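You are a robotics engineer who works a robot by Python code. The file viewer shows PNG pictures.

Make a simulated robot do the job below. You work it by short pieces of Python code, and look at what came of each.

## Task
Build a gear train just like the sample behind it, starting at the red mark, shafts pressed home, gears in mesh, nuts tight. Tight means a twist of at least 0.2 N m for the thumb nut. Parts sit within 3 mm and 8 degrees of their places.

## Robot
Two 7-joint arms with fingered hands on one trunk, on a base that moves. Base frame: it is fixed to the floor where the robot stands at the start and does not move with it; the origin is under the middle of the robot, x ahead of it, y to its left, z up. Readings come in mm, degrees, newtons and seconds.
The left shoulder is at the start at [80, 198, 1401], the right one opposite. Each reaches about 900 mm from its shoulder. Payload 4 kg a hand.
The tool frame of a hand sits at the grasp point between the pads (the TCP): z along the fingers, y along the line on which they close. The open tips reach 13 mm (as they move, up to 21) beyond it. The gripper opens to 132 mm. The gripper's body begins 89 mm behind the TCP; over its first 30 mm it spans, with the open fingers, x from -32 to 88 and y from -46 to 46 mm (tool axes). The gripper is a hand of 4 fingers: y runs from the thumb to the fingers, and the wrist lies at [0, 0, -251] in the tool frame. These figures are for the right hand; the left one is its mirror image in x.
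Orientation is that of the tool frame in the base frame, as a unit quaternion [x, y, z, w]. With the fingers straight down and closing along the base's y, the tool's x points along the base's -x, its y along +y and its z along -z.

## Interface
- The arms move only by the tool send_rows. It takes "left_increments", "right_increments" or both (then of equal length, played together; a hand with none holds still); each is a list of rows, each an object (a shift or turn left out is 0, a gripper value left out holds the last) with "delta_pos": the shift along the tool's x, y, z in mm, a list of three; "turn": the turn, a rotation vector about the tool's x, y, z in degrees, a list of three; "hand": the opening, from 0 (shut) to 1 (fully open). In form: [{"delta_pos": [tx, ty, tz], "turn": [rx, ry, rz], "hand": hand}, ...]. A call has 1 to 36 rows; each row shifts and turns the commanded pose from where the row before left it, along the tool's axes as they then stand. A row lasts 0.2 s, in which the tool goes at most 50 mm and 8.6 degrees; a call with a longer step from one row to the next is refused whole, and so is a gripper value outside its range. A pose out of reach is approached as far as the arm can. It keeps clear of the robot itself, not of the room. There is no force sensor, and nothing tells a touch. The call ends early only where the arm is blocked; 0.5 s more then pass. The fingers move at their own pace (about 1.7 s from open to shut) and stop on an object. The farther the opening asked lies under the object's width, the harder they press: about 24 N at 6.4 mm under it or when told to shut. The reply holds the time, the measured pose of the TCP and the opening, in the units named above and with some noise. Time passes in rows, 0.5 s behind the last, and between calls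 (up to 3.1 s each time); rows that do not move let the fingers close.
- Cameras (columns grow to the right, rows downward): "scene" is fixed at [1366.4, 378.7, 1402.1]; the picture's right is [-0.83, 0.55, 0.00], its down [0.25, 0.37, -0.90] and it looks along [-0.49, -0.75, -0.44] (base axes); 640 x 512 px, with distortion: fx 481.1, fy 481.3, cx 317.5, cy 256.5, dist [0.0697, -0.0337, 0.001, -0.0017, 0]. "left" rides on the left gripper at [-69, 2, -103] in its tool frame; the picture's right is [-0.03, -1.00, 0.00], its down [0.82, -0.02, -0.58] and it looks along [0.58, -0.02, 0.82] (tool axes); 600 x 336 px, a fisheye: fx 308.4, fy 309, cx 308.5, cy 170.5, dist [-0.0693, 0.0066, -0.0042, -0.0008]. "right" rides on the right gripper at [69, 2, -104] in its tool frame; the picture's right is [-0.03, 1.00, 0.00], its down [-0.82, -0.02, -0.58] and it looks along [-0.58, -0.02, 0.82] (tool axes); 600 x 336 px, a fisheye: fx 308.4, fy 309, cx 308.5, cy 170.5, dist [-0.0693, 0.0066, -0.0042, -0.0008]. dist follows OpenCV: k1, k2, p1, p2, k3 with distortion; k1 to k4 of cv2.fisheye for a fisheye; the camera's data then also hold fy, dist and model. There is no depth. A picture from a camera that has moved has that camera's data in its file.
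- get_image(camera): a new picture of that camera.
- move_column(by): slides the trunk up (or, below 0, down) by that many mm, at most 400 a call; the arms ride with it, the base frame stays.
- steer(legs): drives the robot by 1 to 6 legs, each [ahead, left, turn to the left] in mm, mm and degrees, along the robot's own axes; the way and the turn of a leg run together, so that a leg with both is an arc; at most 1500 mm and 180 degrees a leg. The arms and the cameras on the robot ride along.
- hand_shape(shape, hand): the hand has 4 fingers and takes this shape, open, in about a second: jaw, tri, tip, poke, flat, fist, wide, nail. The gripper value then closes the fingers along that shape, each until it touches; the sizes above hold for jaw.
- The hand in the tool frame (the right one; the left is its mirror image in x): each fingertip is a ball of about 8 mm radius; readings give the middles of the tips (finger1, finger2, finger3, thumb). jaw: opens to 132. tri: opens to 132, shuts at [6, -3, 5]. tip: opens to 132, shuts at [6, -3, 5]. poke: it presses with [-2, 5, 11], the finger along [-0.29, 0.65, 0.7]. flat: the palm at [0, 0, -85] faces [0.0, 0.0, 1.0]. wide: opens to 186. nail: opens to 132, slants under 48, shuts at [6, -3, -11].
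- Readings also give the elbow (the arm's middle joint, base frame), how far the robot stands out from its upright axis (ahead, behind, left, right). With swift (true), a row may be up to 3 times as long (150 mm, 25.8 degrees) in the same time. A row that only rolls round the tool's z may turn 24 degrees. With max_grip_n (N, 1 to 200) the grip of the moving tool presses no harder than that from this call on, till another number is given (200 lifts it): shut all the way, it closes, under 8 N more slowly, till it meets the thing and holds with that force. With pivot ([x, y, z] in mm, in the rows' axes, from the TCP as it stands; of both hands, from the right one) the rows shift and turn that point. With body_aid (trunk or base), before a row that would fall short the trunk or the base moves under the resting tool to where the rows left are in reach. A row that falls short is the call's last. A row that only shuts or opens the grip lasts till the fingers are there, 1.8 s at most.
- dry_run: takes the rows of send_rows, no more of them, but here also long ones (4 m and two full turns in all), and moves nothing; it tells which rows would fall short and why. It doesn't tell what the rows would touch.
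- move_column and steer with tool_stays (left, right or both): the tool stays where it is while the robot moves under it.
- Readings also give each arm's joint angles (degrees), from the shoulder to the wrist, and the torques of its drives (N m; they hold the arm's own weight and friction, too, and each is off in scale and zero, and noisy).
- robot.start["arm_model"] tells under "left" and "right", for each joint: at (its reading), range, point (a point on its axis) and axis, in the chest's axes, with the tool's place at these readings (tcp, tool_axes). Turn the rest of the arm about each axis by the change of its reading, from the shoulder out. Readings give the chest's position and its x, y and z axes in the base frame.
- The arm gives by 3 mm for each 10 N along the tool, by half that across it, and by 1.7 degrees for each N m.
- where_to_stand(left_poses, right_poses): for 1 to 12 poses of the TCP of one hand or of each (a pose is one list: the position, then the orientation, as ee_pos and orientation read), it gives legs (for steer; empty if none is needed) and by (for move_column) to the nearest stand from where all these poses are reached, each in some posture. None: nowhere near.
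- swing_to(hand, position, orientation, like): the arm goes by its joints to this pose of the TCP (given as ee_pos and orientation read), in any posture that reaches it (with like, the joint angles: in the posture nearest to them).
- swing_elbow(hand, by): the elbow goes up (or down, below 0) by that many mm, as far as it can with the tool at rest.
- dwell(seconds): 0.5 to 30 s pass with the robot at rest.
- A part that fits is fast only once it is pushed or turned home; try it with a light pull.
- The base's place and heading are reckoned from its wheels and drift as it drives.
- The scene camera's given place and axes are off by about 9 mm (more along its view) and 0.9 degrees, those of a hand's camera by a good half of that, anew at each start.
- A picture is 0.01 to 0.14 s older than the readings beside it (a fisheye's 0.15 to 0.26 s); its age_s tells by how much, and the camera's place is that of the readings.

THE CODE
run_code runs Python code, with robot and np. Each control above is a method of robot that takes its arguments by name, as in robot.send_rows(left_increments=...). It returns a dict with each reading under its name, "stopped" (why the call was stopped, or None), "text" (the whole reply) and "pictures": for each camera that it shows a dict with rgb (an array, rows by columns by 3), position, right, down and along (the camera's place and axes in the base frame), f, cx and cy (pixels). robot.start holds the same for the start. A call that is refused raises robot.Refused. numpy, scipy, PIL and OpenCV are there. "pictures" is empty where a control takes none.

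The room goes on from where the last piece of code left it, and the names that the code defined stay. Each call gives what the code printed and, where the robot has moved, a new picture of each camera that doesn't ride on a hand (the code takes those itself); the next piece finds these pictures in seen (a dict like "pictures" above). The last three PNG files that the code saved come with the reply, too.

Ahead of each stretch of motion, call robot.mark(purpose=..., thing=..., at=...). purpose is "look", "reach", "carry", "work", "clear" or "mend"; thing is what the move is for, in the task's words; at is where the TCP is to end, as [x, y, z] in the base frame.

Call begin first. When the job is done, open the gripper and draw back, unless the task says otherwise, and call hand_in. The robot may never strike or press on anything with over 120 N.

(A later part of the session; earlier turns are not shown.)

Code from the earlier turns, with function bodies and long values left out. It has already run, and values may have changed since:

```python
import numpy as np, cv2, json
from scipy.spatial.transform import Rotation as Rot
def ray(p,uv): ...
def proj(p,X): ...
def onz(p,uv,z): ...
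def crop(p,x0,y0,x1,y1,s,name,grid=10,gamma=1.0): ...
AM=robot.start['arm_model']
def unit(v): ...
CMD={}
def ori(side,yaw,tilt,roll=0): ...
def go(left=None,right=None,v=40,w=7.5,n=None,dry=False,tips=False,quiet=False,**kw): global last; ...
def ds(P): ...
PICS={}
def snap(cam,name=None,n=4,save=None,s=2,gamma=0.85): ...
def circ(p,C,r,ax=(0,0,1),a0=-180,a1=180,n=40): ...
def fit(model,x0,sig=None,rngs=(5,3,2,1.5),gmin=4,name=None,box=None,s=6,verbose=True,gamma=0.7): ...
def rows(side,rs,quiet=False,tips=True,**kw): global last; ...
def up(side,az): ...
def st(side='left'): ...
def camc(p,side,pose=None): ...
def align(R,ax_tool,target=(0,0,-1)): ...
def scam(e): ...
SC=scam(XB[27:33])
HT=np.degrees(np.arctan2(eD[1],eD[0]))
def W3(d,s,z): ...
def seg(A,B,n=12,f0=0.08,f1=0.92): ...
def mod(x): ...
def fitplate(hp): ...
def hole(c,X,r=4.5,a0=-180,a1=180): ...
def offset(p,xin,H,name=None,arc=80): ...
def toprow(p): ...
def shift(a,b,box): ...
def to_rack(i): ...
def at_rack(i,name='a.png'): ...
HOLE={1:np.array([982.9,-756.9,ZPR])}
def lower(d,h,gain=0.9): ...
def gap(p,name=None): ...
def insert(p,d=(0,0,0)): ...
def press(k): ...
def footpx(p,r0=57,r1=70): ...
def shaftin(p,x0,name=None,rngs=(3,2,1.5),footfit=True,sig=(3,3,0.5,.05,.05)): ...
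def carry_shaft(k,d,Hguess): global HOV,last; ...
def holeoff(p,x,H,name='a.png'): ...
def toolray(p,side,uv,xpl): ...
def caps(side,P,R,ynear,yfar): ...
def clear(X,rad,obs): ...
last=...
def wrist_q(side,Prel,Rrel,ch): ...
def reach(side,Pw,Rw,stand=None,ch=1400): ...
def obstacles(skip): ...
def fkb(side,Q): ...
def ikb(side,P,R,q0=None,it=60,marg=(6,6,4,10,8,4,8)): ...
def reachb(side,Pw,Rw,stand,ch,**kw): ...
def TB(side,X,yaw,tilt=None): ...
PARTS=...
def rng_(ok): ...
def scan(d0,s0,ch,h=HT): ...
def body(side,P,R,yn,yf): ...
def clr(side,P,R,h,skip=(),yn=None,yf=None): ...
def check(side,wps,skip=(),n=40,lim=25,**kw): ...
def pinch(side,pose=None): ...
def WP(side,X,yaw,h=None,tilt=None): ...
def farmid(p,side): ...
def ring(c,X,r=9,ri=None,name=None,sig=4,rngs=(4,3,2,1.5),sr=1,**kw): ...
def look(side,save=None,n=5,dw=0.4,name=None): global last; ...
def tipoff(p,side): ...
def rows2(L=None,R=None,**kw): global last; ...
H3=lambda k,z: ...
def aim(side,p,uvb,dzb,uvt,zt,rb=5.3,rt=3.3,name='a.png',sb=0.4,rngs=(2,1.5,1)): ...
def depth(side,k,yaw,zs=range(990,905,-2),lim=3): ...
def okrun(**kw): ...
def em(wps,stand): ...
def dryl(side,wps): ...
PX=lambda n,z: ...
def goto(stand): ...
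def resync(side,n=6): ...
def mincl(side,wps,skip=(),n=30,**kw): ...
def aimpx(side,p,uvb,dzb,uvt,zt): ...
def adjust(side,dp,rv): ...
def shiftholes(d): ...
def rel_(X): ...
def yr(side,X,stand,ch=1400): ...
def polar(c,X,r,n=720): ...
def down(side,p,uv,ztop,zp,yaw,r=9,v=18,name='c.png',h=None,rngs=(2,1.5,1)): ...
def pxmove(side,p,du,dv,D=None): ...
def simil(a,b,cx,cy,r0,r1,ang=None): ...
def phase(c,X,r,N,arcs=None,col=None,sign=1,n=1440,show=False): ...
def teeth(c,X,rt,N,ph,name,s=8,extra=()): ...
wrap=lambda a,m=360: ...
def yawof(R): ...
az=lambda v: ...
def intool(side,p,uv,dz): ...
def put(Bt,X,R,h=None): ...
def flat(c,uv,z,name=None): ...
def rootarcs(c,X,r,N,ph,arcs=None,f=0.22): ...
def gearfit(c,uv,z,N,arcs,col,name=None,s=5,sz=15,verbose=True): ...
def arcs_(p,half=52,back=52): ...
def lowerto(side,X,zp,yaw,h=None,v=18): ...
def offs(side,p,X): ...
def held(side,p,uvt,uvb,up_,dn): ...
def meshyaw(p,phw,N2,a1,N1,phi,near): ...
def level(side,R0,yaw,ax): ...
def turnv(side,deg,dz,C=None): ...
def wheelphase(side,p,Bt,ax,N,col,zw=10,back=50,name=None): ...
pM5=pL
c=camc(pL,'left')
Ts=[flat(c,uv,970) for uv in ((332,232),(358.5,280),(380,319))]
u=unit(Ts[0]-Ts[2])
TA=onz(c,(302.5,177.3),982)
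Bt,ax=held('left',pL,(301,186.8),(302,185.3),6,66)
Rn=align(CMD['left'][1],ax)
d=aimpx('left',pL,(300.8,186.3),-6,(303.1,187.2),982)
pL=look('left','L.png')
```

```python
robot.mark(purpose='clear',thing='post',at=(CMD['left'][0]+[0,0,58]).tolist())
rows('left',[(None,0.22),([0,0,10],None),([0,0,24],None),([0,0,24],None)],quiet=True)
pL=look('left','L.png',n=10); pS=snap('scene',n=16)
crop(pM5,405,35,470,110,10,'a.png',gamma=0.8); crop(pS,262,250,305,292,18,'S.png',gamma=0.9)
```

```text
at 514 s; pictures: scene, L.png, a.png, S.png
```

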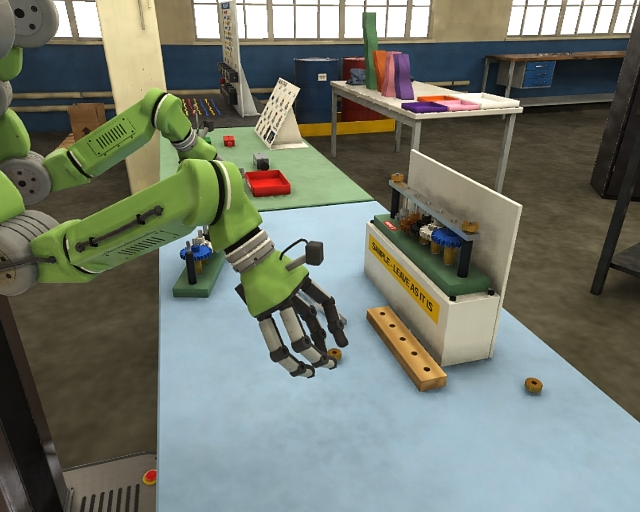

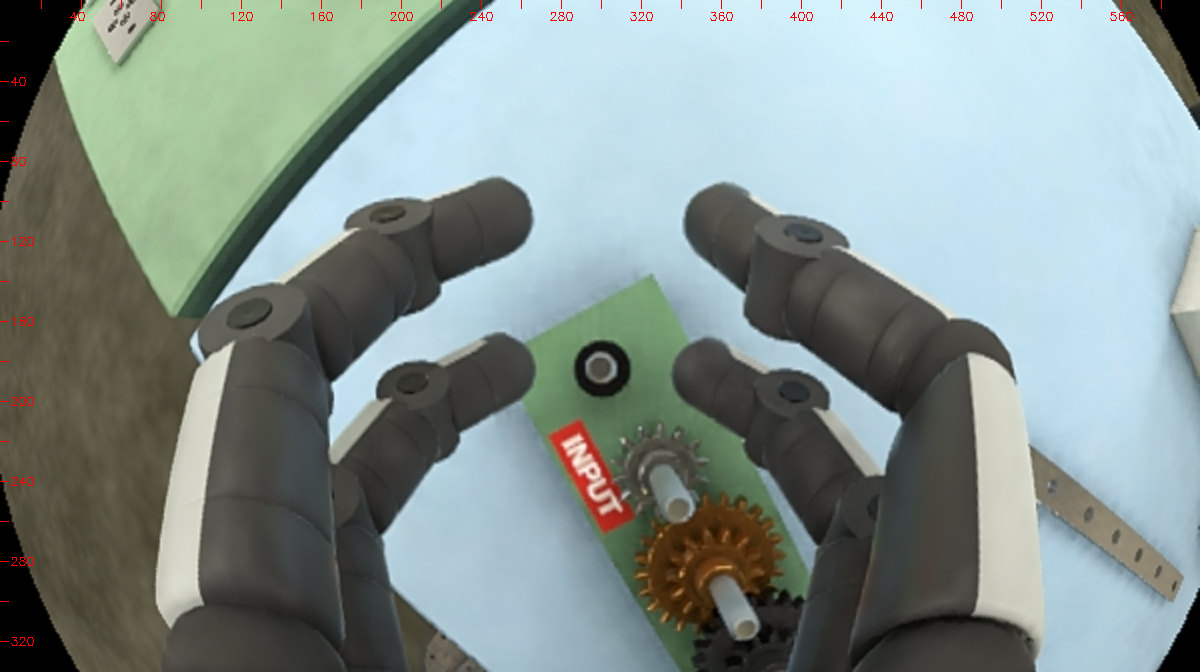

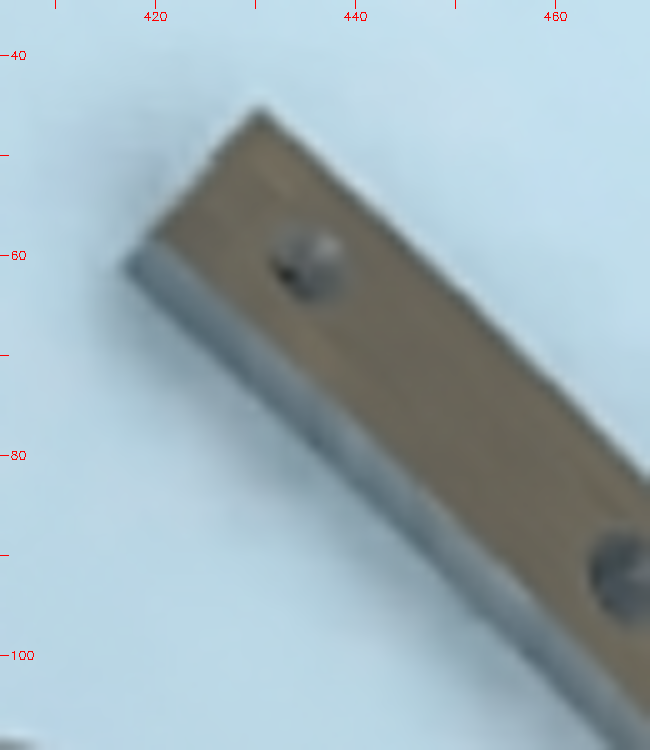

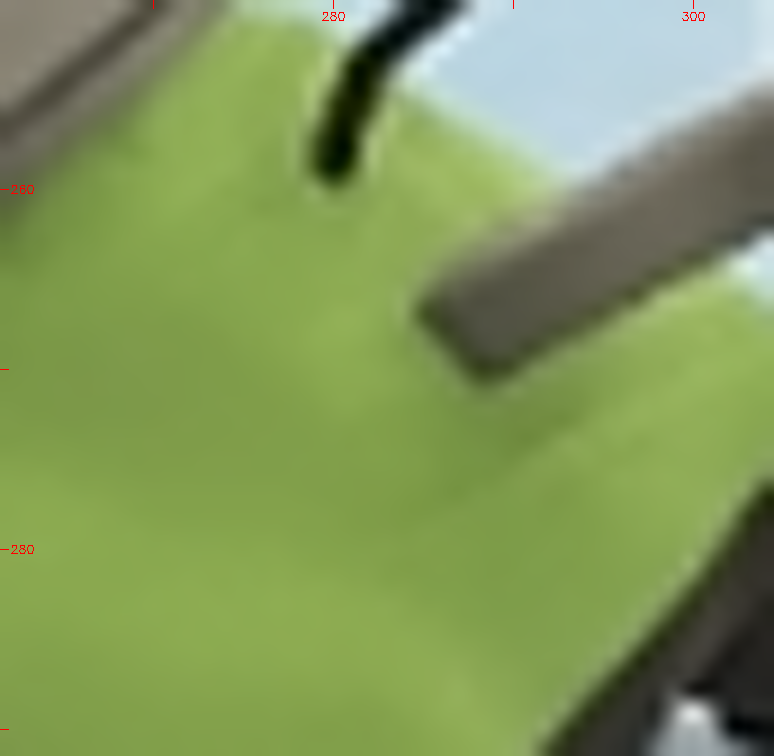

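```python
import inspect
print(PARTS); print(list(PICS.keys()))
sc=snap('scene',save='sc.png'); pl=snap('left',save='l.png'); pr=snap('right',save='r.png')
print(last['text'])
```

```text
{'s1': (262, 116, 8.5), 's2': (482, 986, 10), 'mid': (651, 414, 16), 't2': (553, 1014, 26), 'tall': (433, 530, 37), 'grey': (645, 298, 18), 'brown': (620, 91, 29), 'black': (166, 689, 29), 'white': (397, 90, 29), 'blue': (429, 277, 18), 'post1': (471.5, 417, 64), 'nut1': (303, 770, 8.5), 'nut2': (591, 939, 8.5)}
['L1', 'S1', 'L2', 'L3', 'S3', 'L4', 'L5', 'L6', 'L7', 'L8', 'L9', 'L11', 'L12', 'L13', 'L14', 'L15', 'R1', 'L16', 'L17', 'L18', 'R2', 'L19', 'R3', 'R4', 'L20', 'L21', 'L22', 'L23', 'R5', 'L24', 'S4', 'L25', 'S5', 'L26', 'L27', 'R6', 'L28', 'R7', 'R8', 'R9', 'R10', 'S6', 'R11', 'L29', 'R12', 'R13', 'R14', 'L30']
t: 514.5
left_ee_pos: [948.6, -798.7, 1024.0]
left_orientation: [0.922, 0.216, -0.314, 0.075]
left_width: 30.3
left_shape: tri
left_fingertips: [[-18.1, 22.6, 4.7], [17.8, 23.0, 4.6], [18.5, -22.8, 4.1], [-17.5, -21.8, 5.0]]
left_joint angles: [7.2, -38.6, 38.4, 119.5, 125.6, 105.8, -93.1]
left_joint torques: [0.31, 2.45, 9.27, 6.36, -0.46, -0.69, -0.02]
left_elbow: [1366.1, -774.0, 1106.7]
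right_ee_pos: [1095.1, -56.4, 1013.2]
right_orientation: [0.418, 0.851, 0.141, -0.285]
right_width: 29.6
right_shape: tip
right_fingertips: [[17.8, 22.5, 5.0], [-18.3, 22.9, 4.8], [-17.7, -23.3, 4.6], [17.8, -22.9, 4.9]]
right_joint angles: [27.0, -26.7, 46.0, 97.9, 145.1, 96.5, -111.1]
right_joint torques: [-0.69, 9.15, 14.64, 7.62, -0.07, -0.9, 0.26]
right_elbow: [1399.7, -374.7, 1107.8]
trunk travel left (down, up): [-813.0, 27.0]
robot x, y, heading: [1429.2, -591.9, 163.8]
stands out: [513.0, 275.0, 376.0, 473.0]
chest position: [1429.2, -595.1, 1402.5]
chest axes: [[-0.9605, 0.2782, -0.0008], [-0.2782, -0.9605, 0.0002], [-0.0007, 0.0005, 1.0]]
at 514 s; pictures: sc.png, l.png, r.png
```

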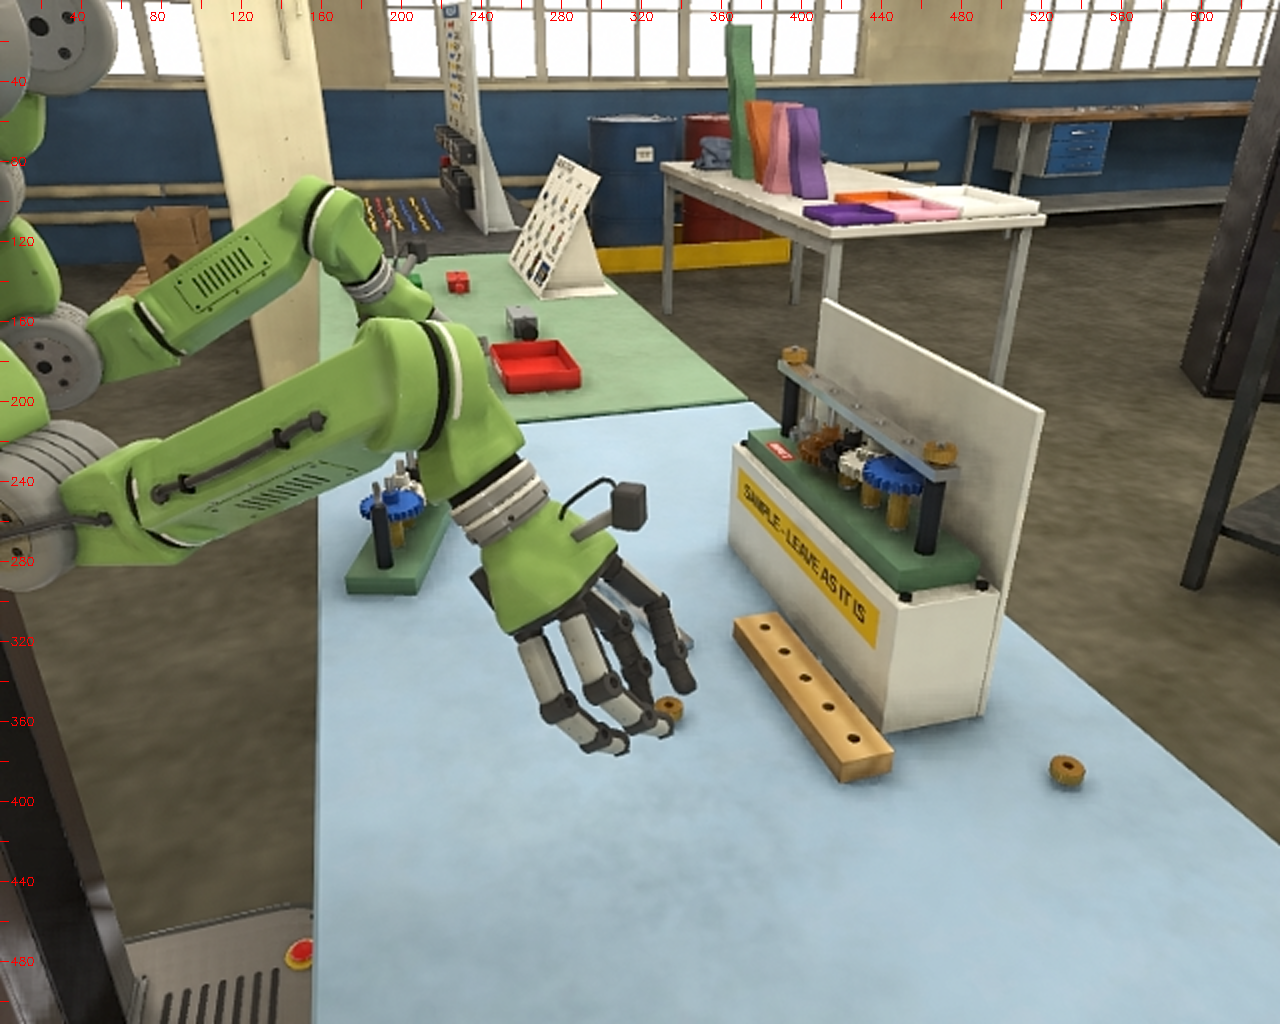

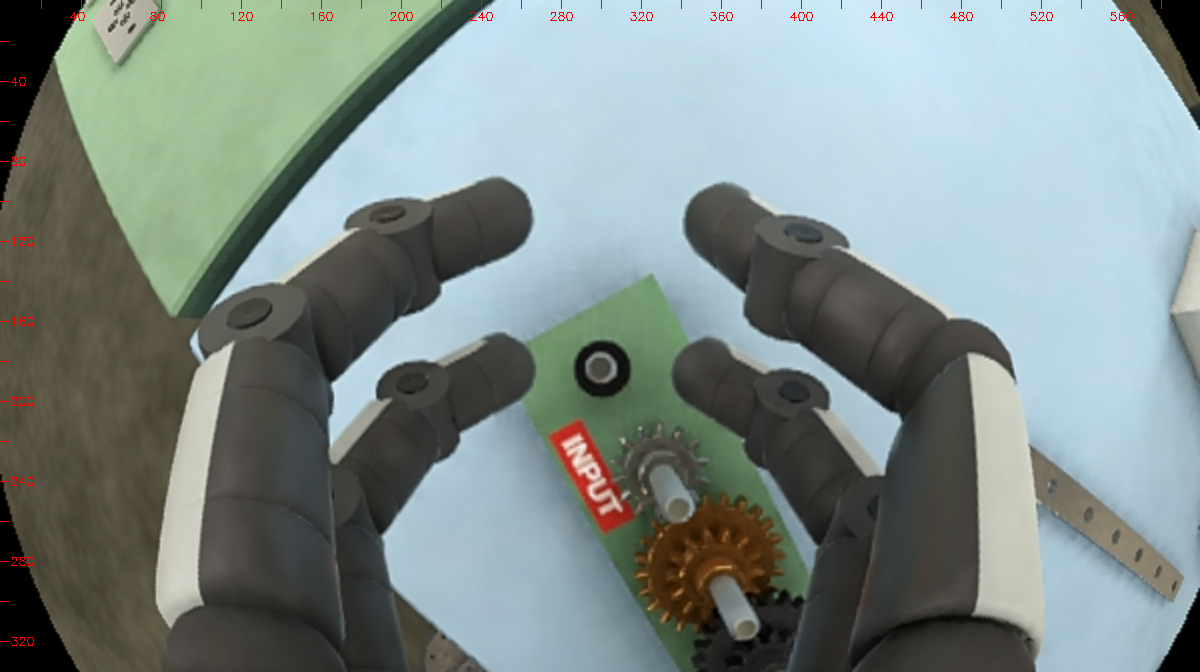

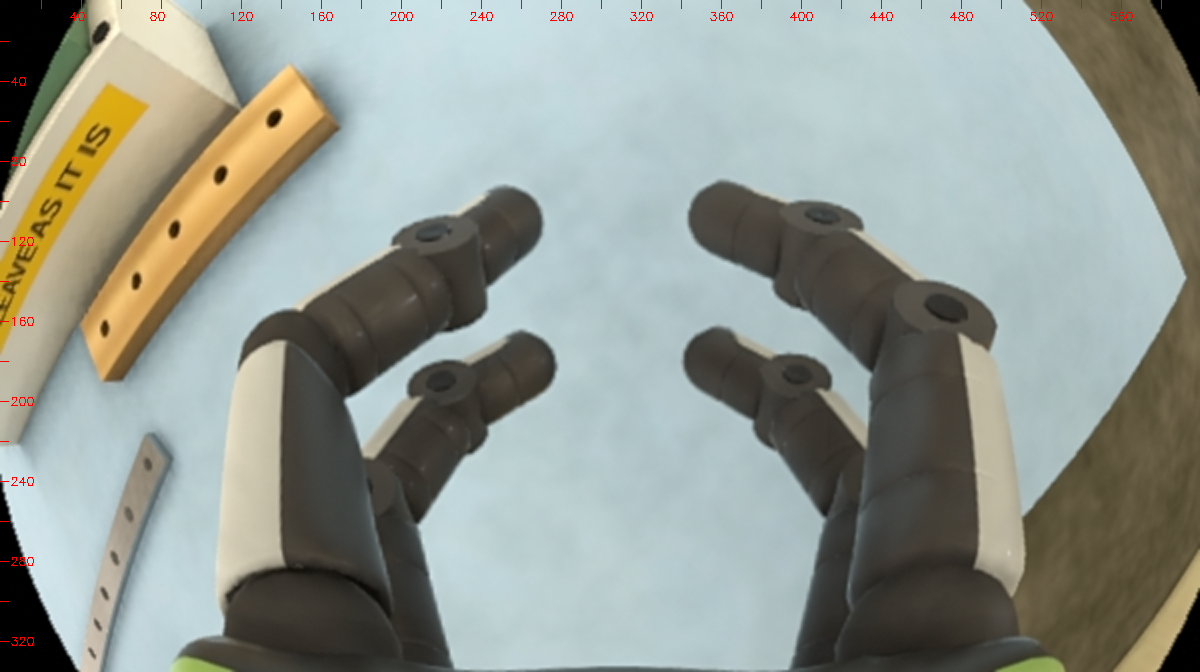

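```python
sc=snap('scene',n=8)
crop(sc,380,160,500,290,9,'a.png',gamma=0.9)
crop(pr,20,205,110,336,7,'b.png')
crop(pM5,0,0,600,336,2,'c.png',grid=20)
```

```text
at 514 s; pictures: a.png, b.png, c.png
```

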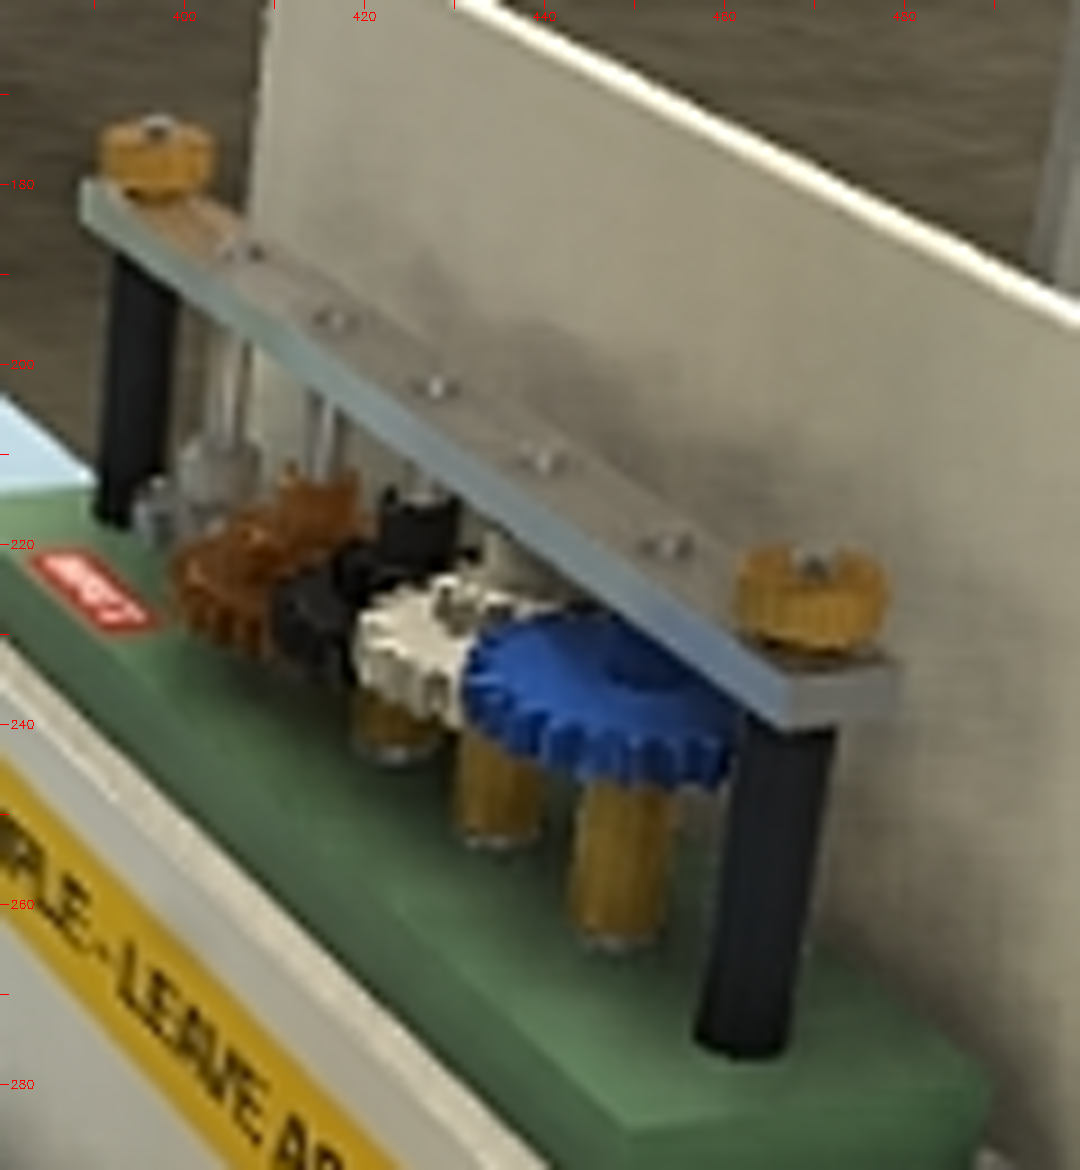

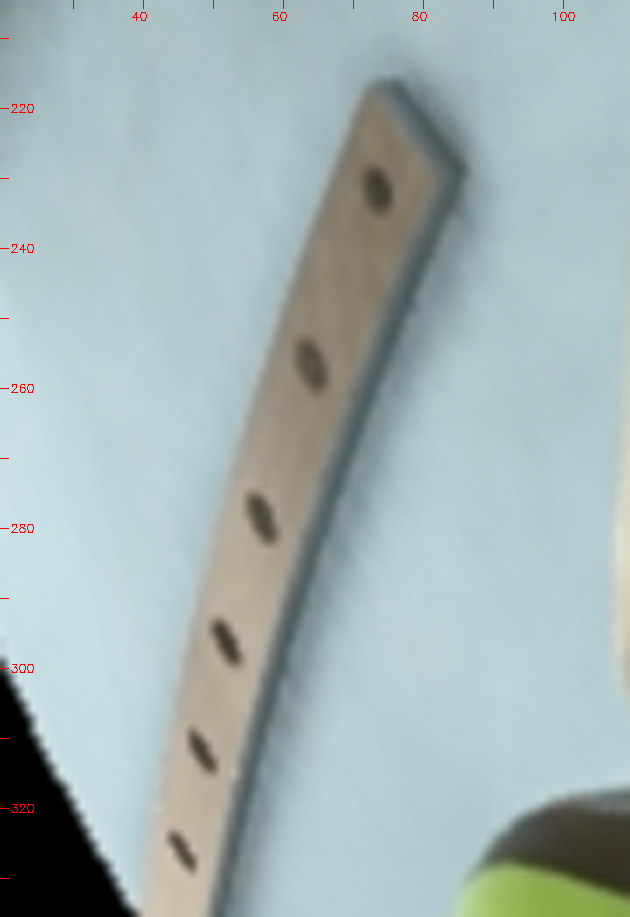

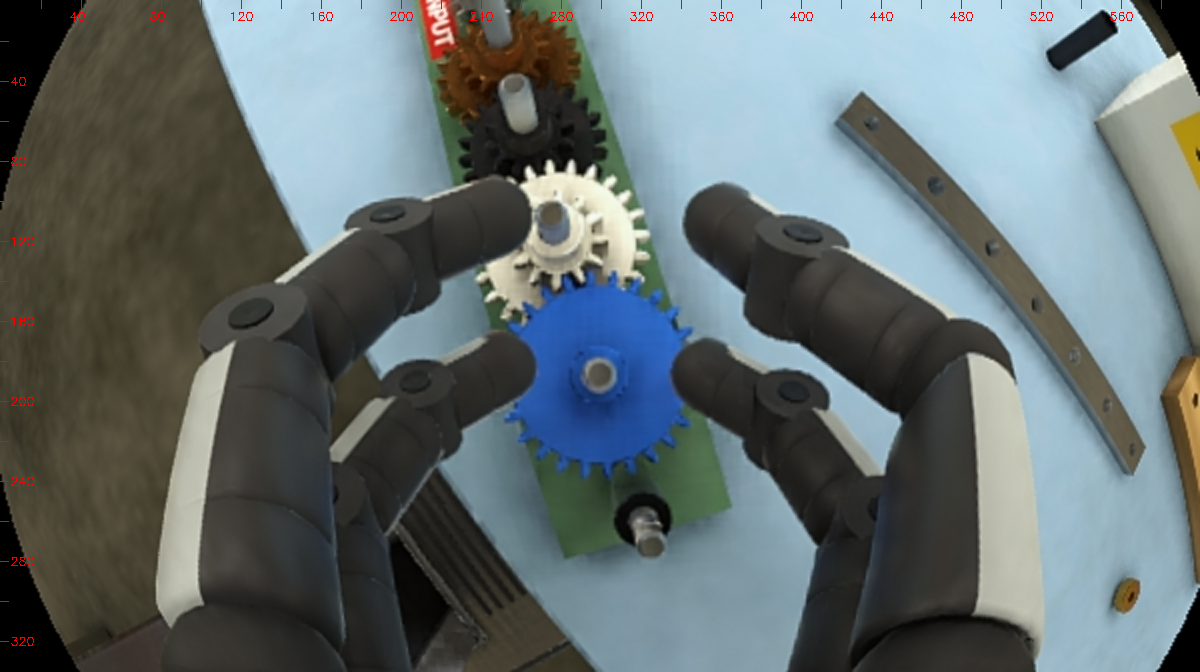

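```python
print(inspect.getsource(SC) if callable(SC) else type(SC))
crop(sc,165,220,235,305,12,'a.png',gamma=0.8)
crop(sc,450,212,490,285,14,'b.png',gamma=0.7)
crop(pM5,505,0,575,50,12,'c.png',gamma=0.6)
```

```text
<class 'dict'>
at 514 s; pictures: a.png, b.png, c.png
```

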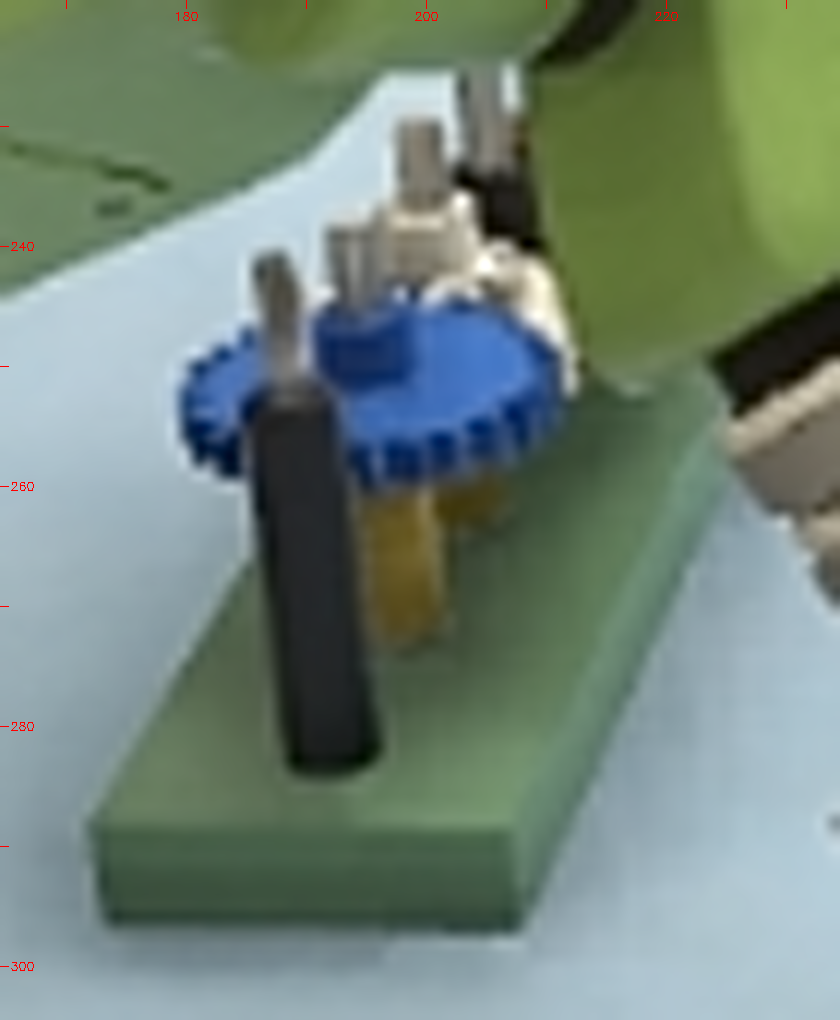

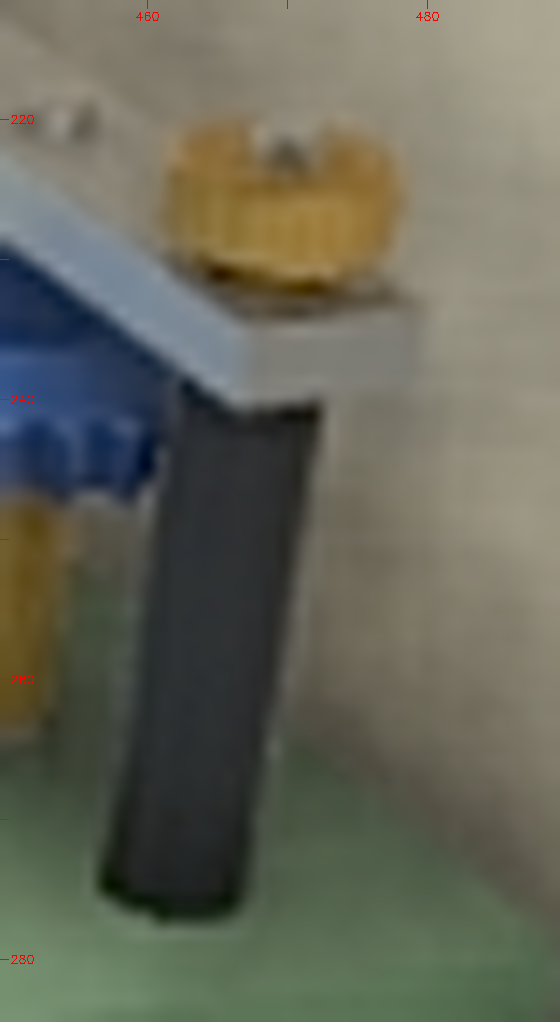

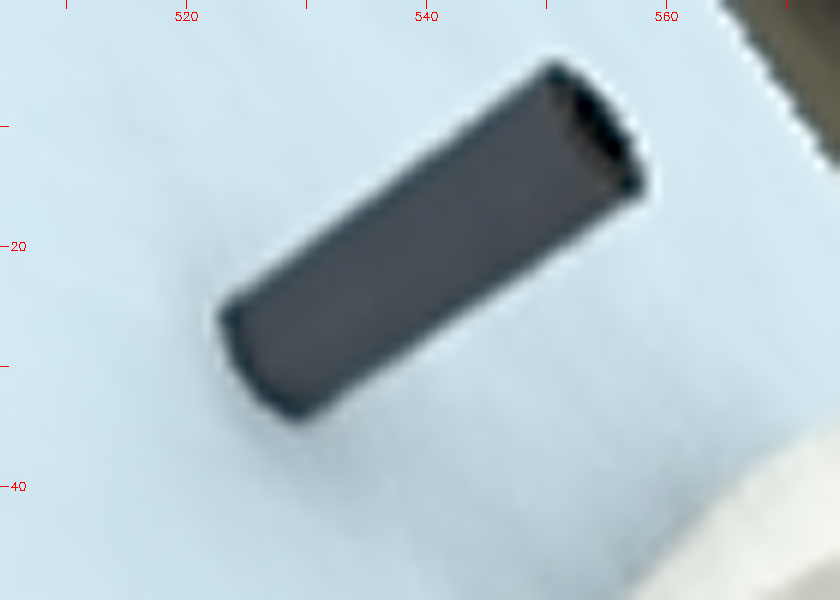

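```python
print({k:(v if not hasattr(v,'shape') or v.size<10 else v.shape) for k,v in SC.items()})
S_=dict(SC); S_['rgb']=sc['rgb']; S_.pop('fl',None)
def zat(p,X,uv):
    d=ray(p,uv); t=((X[:2]-p['position'][:2])@d[:2])/(d[:2]@d[:2]); return (p['position']+t*d)
for zpl in (1004,1008,1012):
    Bs=onz(S_,(461.7,274.8),zpl); As=onz(S_,(393.0,216.6),zpl); print(zpl,'AB',np.linalg.norm(As-Bs),ds(Bs),ds(As))
    u=unit(Bs-As); n=np.array([-u[1],u[0],0])
    print('  nut top',zat(S_,Bs,(470,222.6))[2]-zpl,' stud top',zat(S_,Bs,(470,220.8))[2]-zpl)
    for sg in (1,-1):
        Cc=Bs+u*14+sg*n*11; print('  corner',sg,proj(S_,np.r_[Cc[:2],zpl+72]),proj(S_,np.r_[Cc[:2],zpl+82]))
Bo=onz(S_,(192.2,282.0),881); print('ours',Bo,HOLE['B'],zat(S_,Bo,(188.8,253.0)),zat(S_,Bo,(187.3,241.0)))
c=camc(pM5,'left'); X=onz(c,(526.5,30),860); print('third',ds(X),zat(c,X,(554.5,10)))
cr=camc(pr,'right')
hr=[(73.3,231.6),(64.1,256.8),(57.1,278.5),(52.1,296.2),(48.7,311.8),(45.7,326)]
for z in (868,870,872):
    Hh=onz(cr,hr,z); print(z,np.linalg.norm(np.diff(Hh,axis=0),axis=1),ds(Hh[0]),ds(Hh[-1]))
crop(pM5,410,35,580,245,5,'a.png')
```

```text
{'position': array([1383.05,  380.9 , 1403.33]), 'right': array([-0.85,  0.53,  0.01]), 'down': array([ 0.23,  0.37, -0.9 ]), 'along': array([-0.48, -0.76, -0.44]), 'f': 481.1, 'cx': 317.5, 'cy': 256.5, 'fy': 481.3, 'dist': array([ 0.07, -0.03,  0.  , -0.  ,  0.  ]), 'model': 'radial', 'age_s': 0.08, 'rgb': (512, 640, 3)}
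1004 AB 294.46078536526574 [530.11 788.7 ] [531.11 494.24]
  nut top 99.0213181113786  stud top 102.19352982307214
  corner 1 [478.   239.93] [478.92 234.45]
  corner -1 [466.3  241.32] [467.17 235.81]
1008 AB 291.51122334420376 [525.53 795.24] [526.51 503.73]
  nut top 98.02943894208784  stud top 101.16987516565996
  corner 1 [478.17 239.56] [479.11 234.02]
  corner -1 [466.35 240.96] [467.23 235.39]
1012 AB 288.56166132314195 [520.94 801.77] [521.91 513.21]
  nut top 97.03755977279707  stud top 100.146220508248
  corner 1 [478.35 239.18] [479.3  233.58]
  corner -1 [466.4  240.59] [467.29 234.96]
ours [1111.84 -563.66  881.  ] [1114.33 -563.81  881.  ] [1111.71 -563.63  952.37] [1111.81 -563.65  980.73]
third [464.22 420.84] [ 724.07 -491.05  933.1 ]
868 [47.1  47.01 44.4  43.8  47.54] [344.16 663.41] [287.63 440.62]
870 [46.76 46.67 44.08 43.48 47.2 ] [343.24 665.4 ] [287.12 444.22]
872 [46.41 46.33 43.76 43.16 46.85] [342.32 667.38] [286.61 447.83]
at 514 s; pictures: a.png
```

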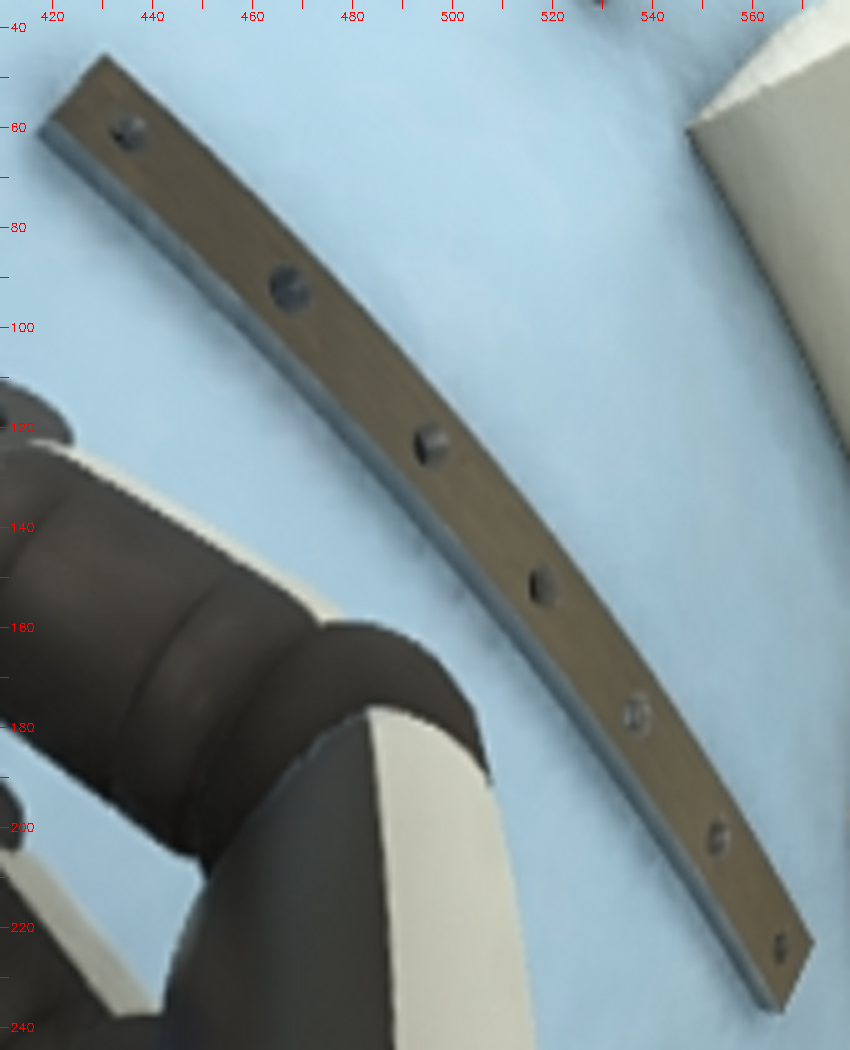

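```python
c5=camc(pM5,'left'); 
h5=[(435.2,61.0),(467.4,92.2),(495.3,123.5),(517.9,151.9),(536.6,177.2),(552.8,202.0),(565.4,224.2)]
for z in (866,870):
    Hh=onz(c5,h5,z); print(z,np.linalg.norm(np.diff(Hh,axis=0),axis=1),ds(Hh[0]),ds(Hh[-1]),np.linalg.norm(Hh[0]-Hh[-1]))
HOFF=np.array([-140,-92.5,-45,0,45,92.5,140.])
def barm(c,C,u,L=306,W=22,T=10,rs=(4.5,5.5),holes=range(7),side=True,up_=np.array([0,0,1.]),f=(0.03,0.97),ends=(1,-1)):
    u=unit(u); n=unit(np.cross(up_,u)); w=np.cross(u,n); o=[]
    for sg in (1,-1):
        o.append((c,seg(C-u*L/2+sg*n*W/2,C+u*L/2+sg*n*W/2,40,*f)))
    for sg in ends: o.append((c,seg(C+sg*u*L/2-n*W/2,C+sg*u*L/2+n*W/2,6,.2,.8)))
    if side:
        sg=np.sign((c['position']-C)@n); o.append((c,seg(C-u*L/2+sg*n*W/2-w*T,C+u*L/2+sg*n*W/2-w*T,40,*f)))
    for i in holes: o.append((c,circ(c,C+u*HOFF[i],rs[0] if i in (0,6) else rs[1],ax=w,n=14)))
    return o
Hh=onz(c5,h5,870); C0=Hh.mean(0); a0=np.degrees(np.arctan2(*(Hh[-1]-Hh[0])[1::-1]))
dirv=lambda a,e=0: np.array([np.cos(np.radians(a))*np.cos(np.radians(e)),np.sin(np.radians(a))*np.cos(np.radians(e)),np.sin(np.radians(e))])
x=fit(lambda x:barm(c5,x[:3],dirv(x[3],x[9]),x[4],x[5],x[6],(x[7],x[8])),[*C0,a0,306,22,10,4.5,5.5,0],[5,5,5,3,10,3,3,1,1,1],name='a.png',s=4,rngs=(3,2,1.5,1))
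xb5=x; print(ds(x[:3]),x[3]-HT)
crop(sc,515,368,550,400,20,'b.png')
crop(pM5,548,282,580,314,20,'c.png')
```

```text
866 [47.54 47.19 44.9  44.13 47.55 47.38] [273.12 388.88] [337.44 660.04] 278.68247709418534
870 [46.84 46.49 44.24 43.48 46.85 46.68] [270.34 389.26] [333.71 656.41] 274.56094343659026
fit [ 904.86 -435.5   866.57   87.6   308.79   23.04   11.01    4.72    5.28   -0.26] sd [0.75 0.53 1.09 0.21 1.06 0.27 0.38 0.29 0.2  0.3 ] rms 0.23
[305.86 524.62] -76.33089705555946
at 514 s; pictures: a.png, b.png, c.png
```

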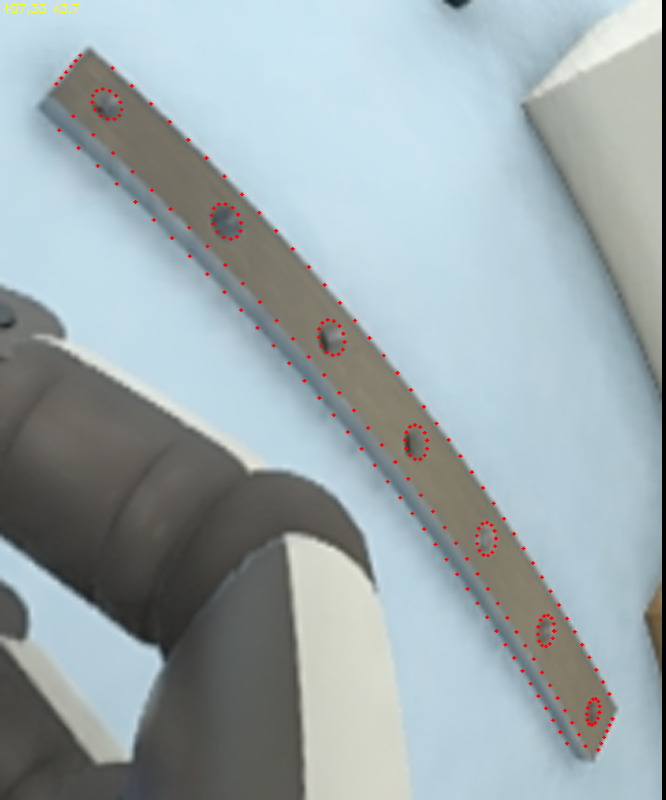

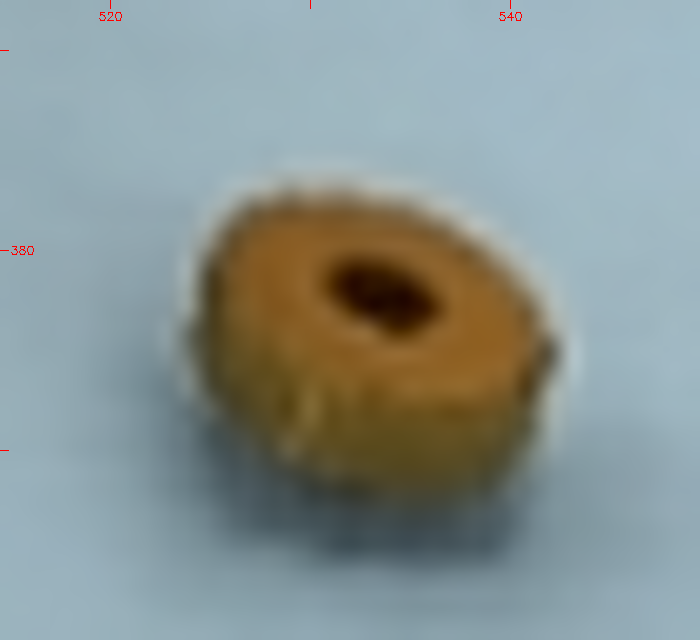

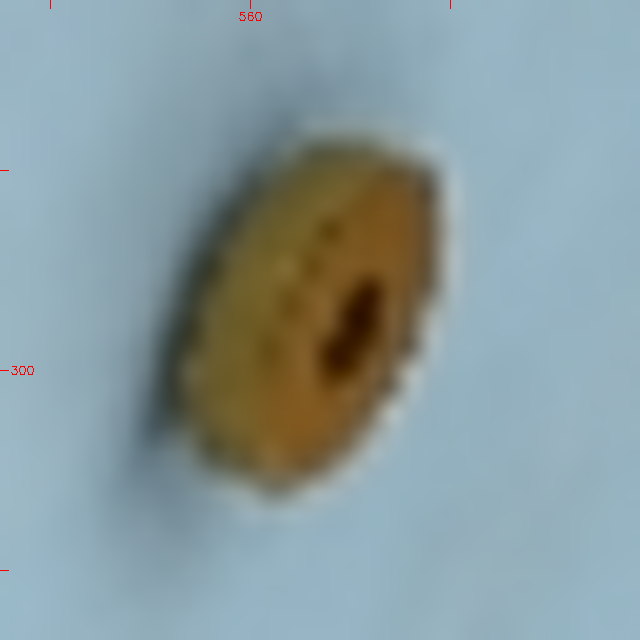

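```python
for k in HOLE: print(k,ds(HOLE[k]))
UR=dirv(56.25); NR=np.array([-UR[1],UR[0],0])
BC=np.r_[xb5[:2],0]+[1,2,0]; print(ds(BC))
wR=[(W3(270,740,990),ori('right',HT-58,17),0.28),(BC+[0,0,925],up('right',87.6),0.28)]
wL=[(CMD['left'][0]+[0,0,12]-UR*25,ori('left',HT+49,27),None),(H3('A',1015)-UR*105,ori('left',56.25+180,-10),0.35)]
print(okrun(left=wL,right=wR),getattr(okrun,'why',''))
check('left',wL); check('right',wR)
r=dryl('right',wR+[(BC+[0,0,874],up('right',87.6)),(BC+[0,0,1010],up('right',87.6)),(H3(3,1015),up('right',56.25)),(H3(3,966),up('right',56.25))]); print(r['text'])
```

```text
1 [139.69 237.78]
2 [125.26 283.03]
3 [111.59 325.91]
4 [ 97.92 368.78]
5 [ 83.49 414.03]
B [ 69.06 459.29]
A [154.12 192.52]
[305.45 526.82]
True left hand would fall short: row 14 (row 14: joint 3, 5 at its end (1 is at the shoulder); short by 11.0 mm and 1.0 degrees; another posture of the arm reaches the last pose; with body_aid the robot looks for a place from which the rows are in reach)
left clear {}
right clear {}
k 6 right hand would fall short: row 30 (row 30: the arm would meet the other arm; short by 23.0 mm and 3.0 degrees; no clear posture reaches the last pose from here; it does with the base 71.0 mm ahead and 71.0 to the left; it does with the tool turned by [3.0, -15.0, 0.0] degrees about the base axes; with body_aid the robot looks for a place from which the rows are in reach)
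right hand would fall short: row 30 (row 30: the arm would meet the other arm; short by 23.0 mm and 3.0 degrees; no clear posture reaches the last pose from here; it does with the base 71.0 mm ahead and 71.0 to the left; it does with the tool turned by [3.0, -15.0, 0.0] degrees about the base axes; with body_aid the robot looks for a place from which the rows are in reach)
right fingertips at the last pose, as now bent (base frame): [[1066.0, -679.0, 962.0], [1047.0, -709.0, 962.0], [1009.0, -684.0, 962.0], [1028.0, -654.0, 962.0]]
at 514 s; pictures: scene
```

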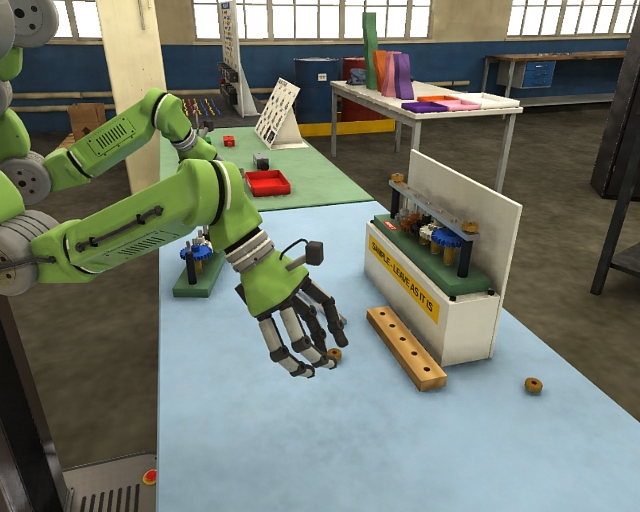

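```python
def dry2(L=None,R=None,k=None,full=False):
    out={}; n=max(len(L or []),len(R or [])); k=k or max(1,min(6,36//n))
    for side,wps in (('left',L),('right',R)):
        if not wps: continue
        wps=list(wps)+[wps[-1]]*(n-len(wps)); P,Rm=CMD[side]; o=[]
        for w in wps:
            for i in range(k):
                f=1/(k-i); d=(np.array(w[0])-P)*f; rv=Rot.from_matrix(Rm.T@w[1]).as_rotvec()*f
                o.append({'delta_pos':(Rm.T@d).round(3).tolist(),'turn':np.degrees(rv).round(3).tolist()}); P=P+d; Rm=Rm@Rot.from_rotvec(rv).as_matrix()
        out[side+'_increments']=o
    r=robot.dry_run(**out); print('k',k,r['text'] if full else [l for l in r['text'].split('\n') if 'fingertips' not in l]); return r
seqR=wR+[(BC+[0,0,874],up('right',87.6)),(BC+[0,0,1010],up('right',87.6)),(H3(3,1015),up('right',56.25)),(H3(3,966),up('right',56.25))]
r=dry2(wL,seqR,full=True); print(r.keys())
for side,seq in (('right',seqR),('left',wL)):
    Q,e=reachb(side,[w[0] for w in seq],np.array([w[1] for w in seq]),last['robot x, y, heading'],1402,q0=last[side+'_joint angles']); print(Q.round(0),e.round(1))
print(AM['right']['range'])
```

```text
k 6 every row is in reach
left fingertips at the last pose, as now bent (base frame): [[912.0, -909.0, 1006.0], [933.0, -880.0, 1012.0], [894.0, -854.0, 1012.0], [876.0, -884.0, 1006.0]]
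right fingertips at the last pose, as now bent (base frame): [[1066.0, -679.0, 962.0], [1047.0, -709.0, 962.0], [1009.0, -684.0, 962.0], [1028.0, -654.0, 962.0]]
dict_keys(['stopped', 'text', 'every row is in reach', 'left fingertips at the last pose, as now bent (base frame)', 'right fingertips at the last pose, as now bent (base frame)', 'pictures'])
[[ -6. -12.  52.  74. 113. 136. -83.]
 [-22.  19.  25.  58. 135. 128. -37.]
 [-22.  21.  19.  53. 142. 115. -30.]
 [-22.  18.  36.  59. 119. 149. -53.]
 [-55.   9.  46.  61. 115. 154.   7.]
 [-55.  17.  21.  75. 119. 149.  12.]] [0. 0. 0. 0. 0. 0.]
[[  16.  -32.   50.  107.  120.  128. -109.]
 [  37.   -6.   71.   44.  116.  160. -123.]] [0. 0.]
[[-107.0, 107.0], [-66.0, 124.0], [-26.0, 95.0], [2.0, 147.0], [-164.0, 164.0], [-164.0, 164.0], [-172.0, 172.0]]
at 514 s; pictures: scene
```

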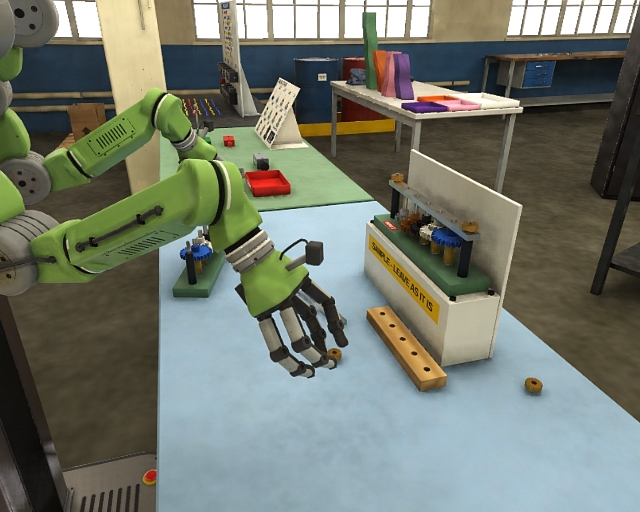

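```python
wL=[(CMD['left'][0]+[0,0,10]-UR*25,ori('left',HT+49,27),None),(H3('A',1010)-UR*100,ori('left',56.25+180,-3),0.35)]
if okrun(left=wL,right=wR):
    robot.mark(purpose='reach',thing='bar',at=wR[-1][0].round(0).tolist())
    go(left=wL,right=wR)
    pB0=look('right','r.png'); pL0=look('left','l.png',dw=0); st('right'); st('left')
else: print(okrun.why)
```

```text
t 518.2 stopped None
left [ 905.3 -878.6 1009.2] err [ 2.09  1.17 -0.8 ] [-0.15  0.19  0.11] w 46.0 q [33.7, -13.3, 68.9, 57.1, 117.7, 153.0, -114.8] tq [-0.2, 9.8, 13.64, 5.44, -0.03, 0.02, 0.0]
right [ 903.7 -436.2  926.6] err [-2.16 -2.7   1.6 ] [-0.09 -0.24  0.13] w 35.4 q [-21.9, 19.4, 25.1, 57.1, 134.9, 127.2, -37.2] tq [-0.64, 21.28, 16.79, 7.09, -0.02, -0.19, 0.24]
t 518.7 cam-tool [ 904.39 -436.5   927.46] rd-cmd [-2.36 -2.9   1.5 ] tq [-0.8, 20.51, 17.01, 7.29] w 35.4 tipz [6.2, 6.4, 5.2, 4.6] ch 1405.9
t 518.7 cam-tool [ 905.51 -879.28 1010.25] rd-cmd [ 1.79  1.07 -0.9 ] tq [0.11, 9.56, 14.09, 5.99] w 46.0 tipz [4.7, 4.0, 5.3, 5.3] ch 1405.9
at 519 s; pictures: scene, r.png, l.png
```

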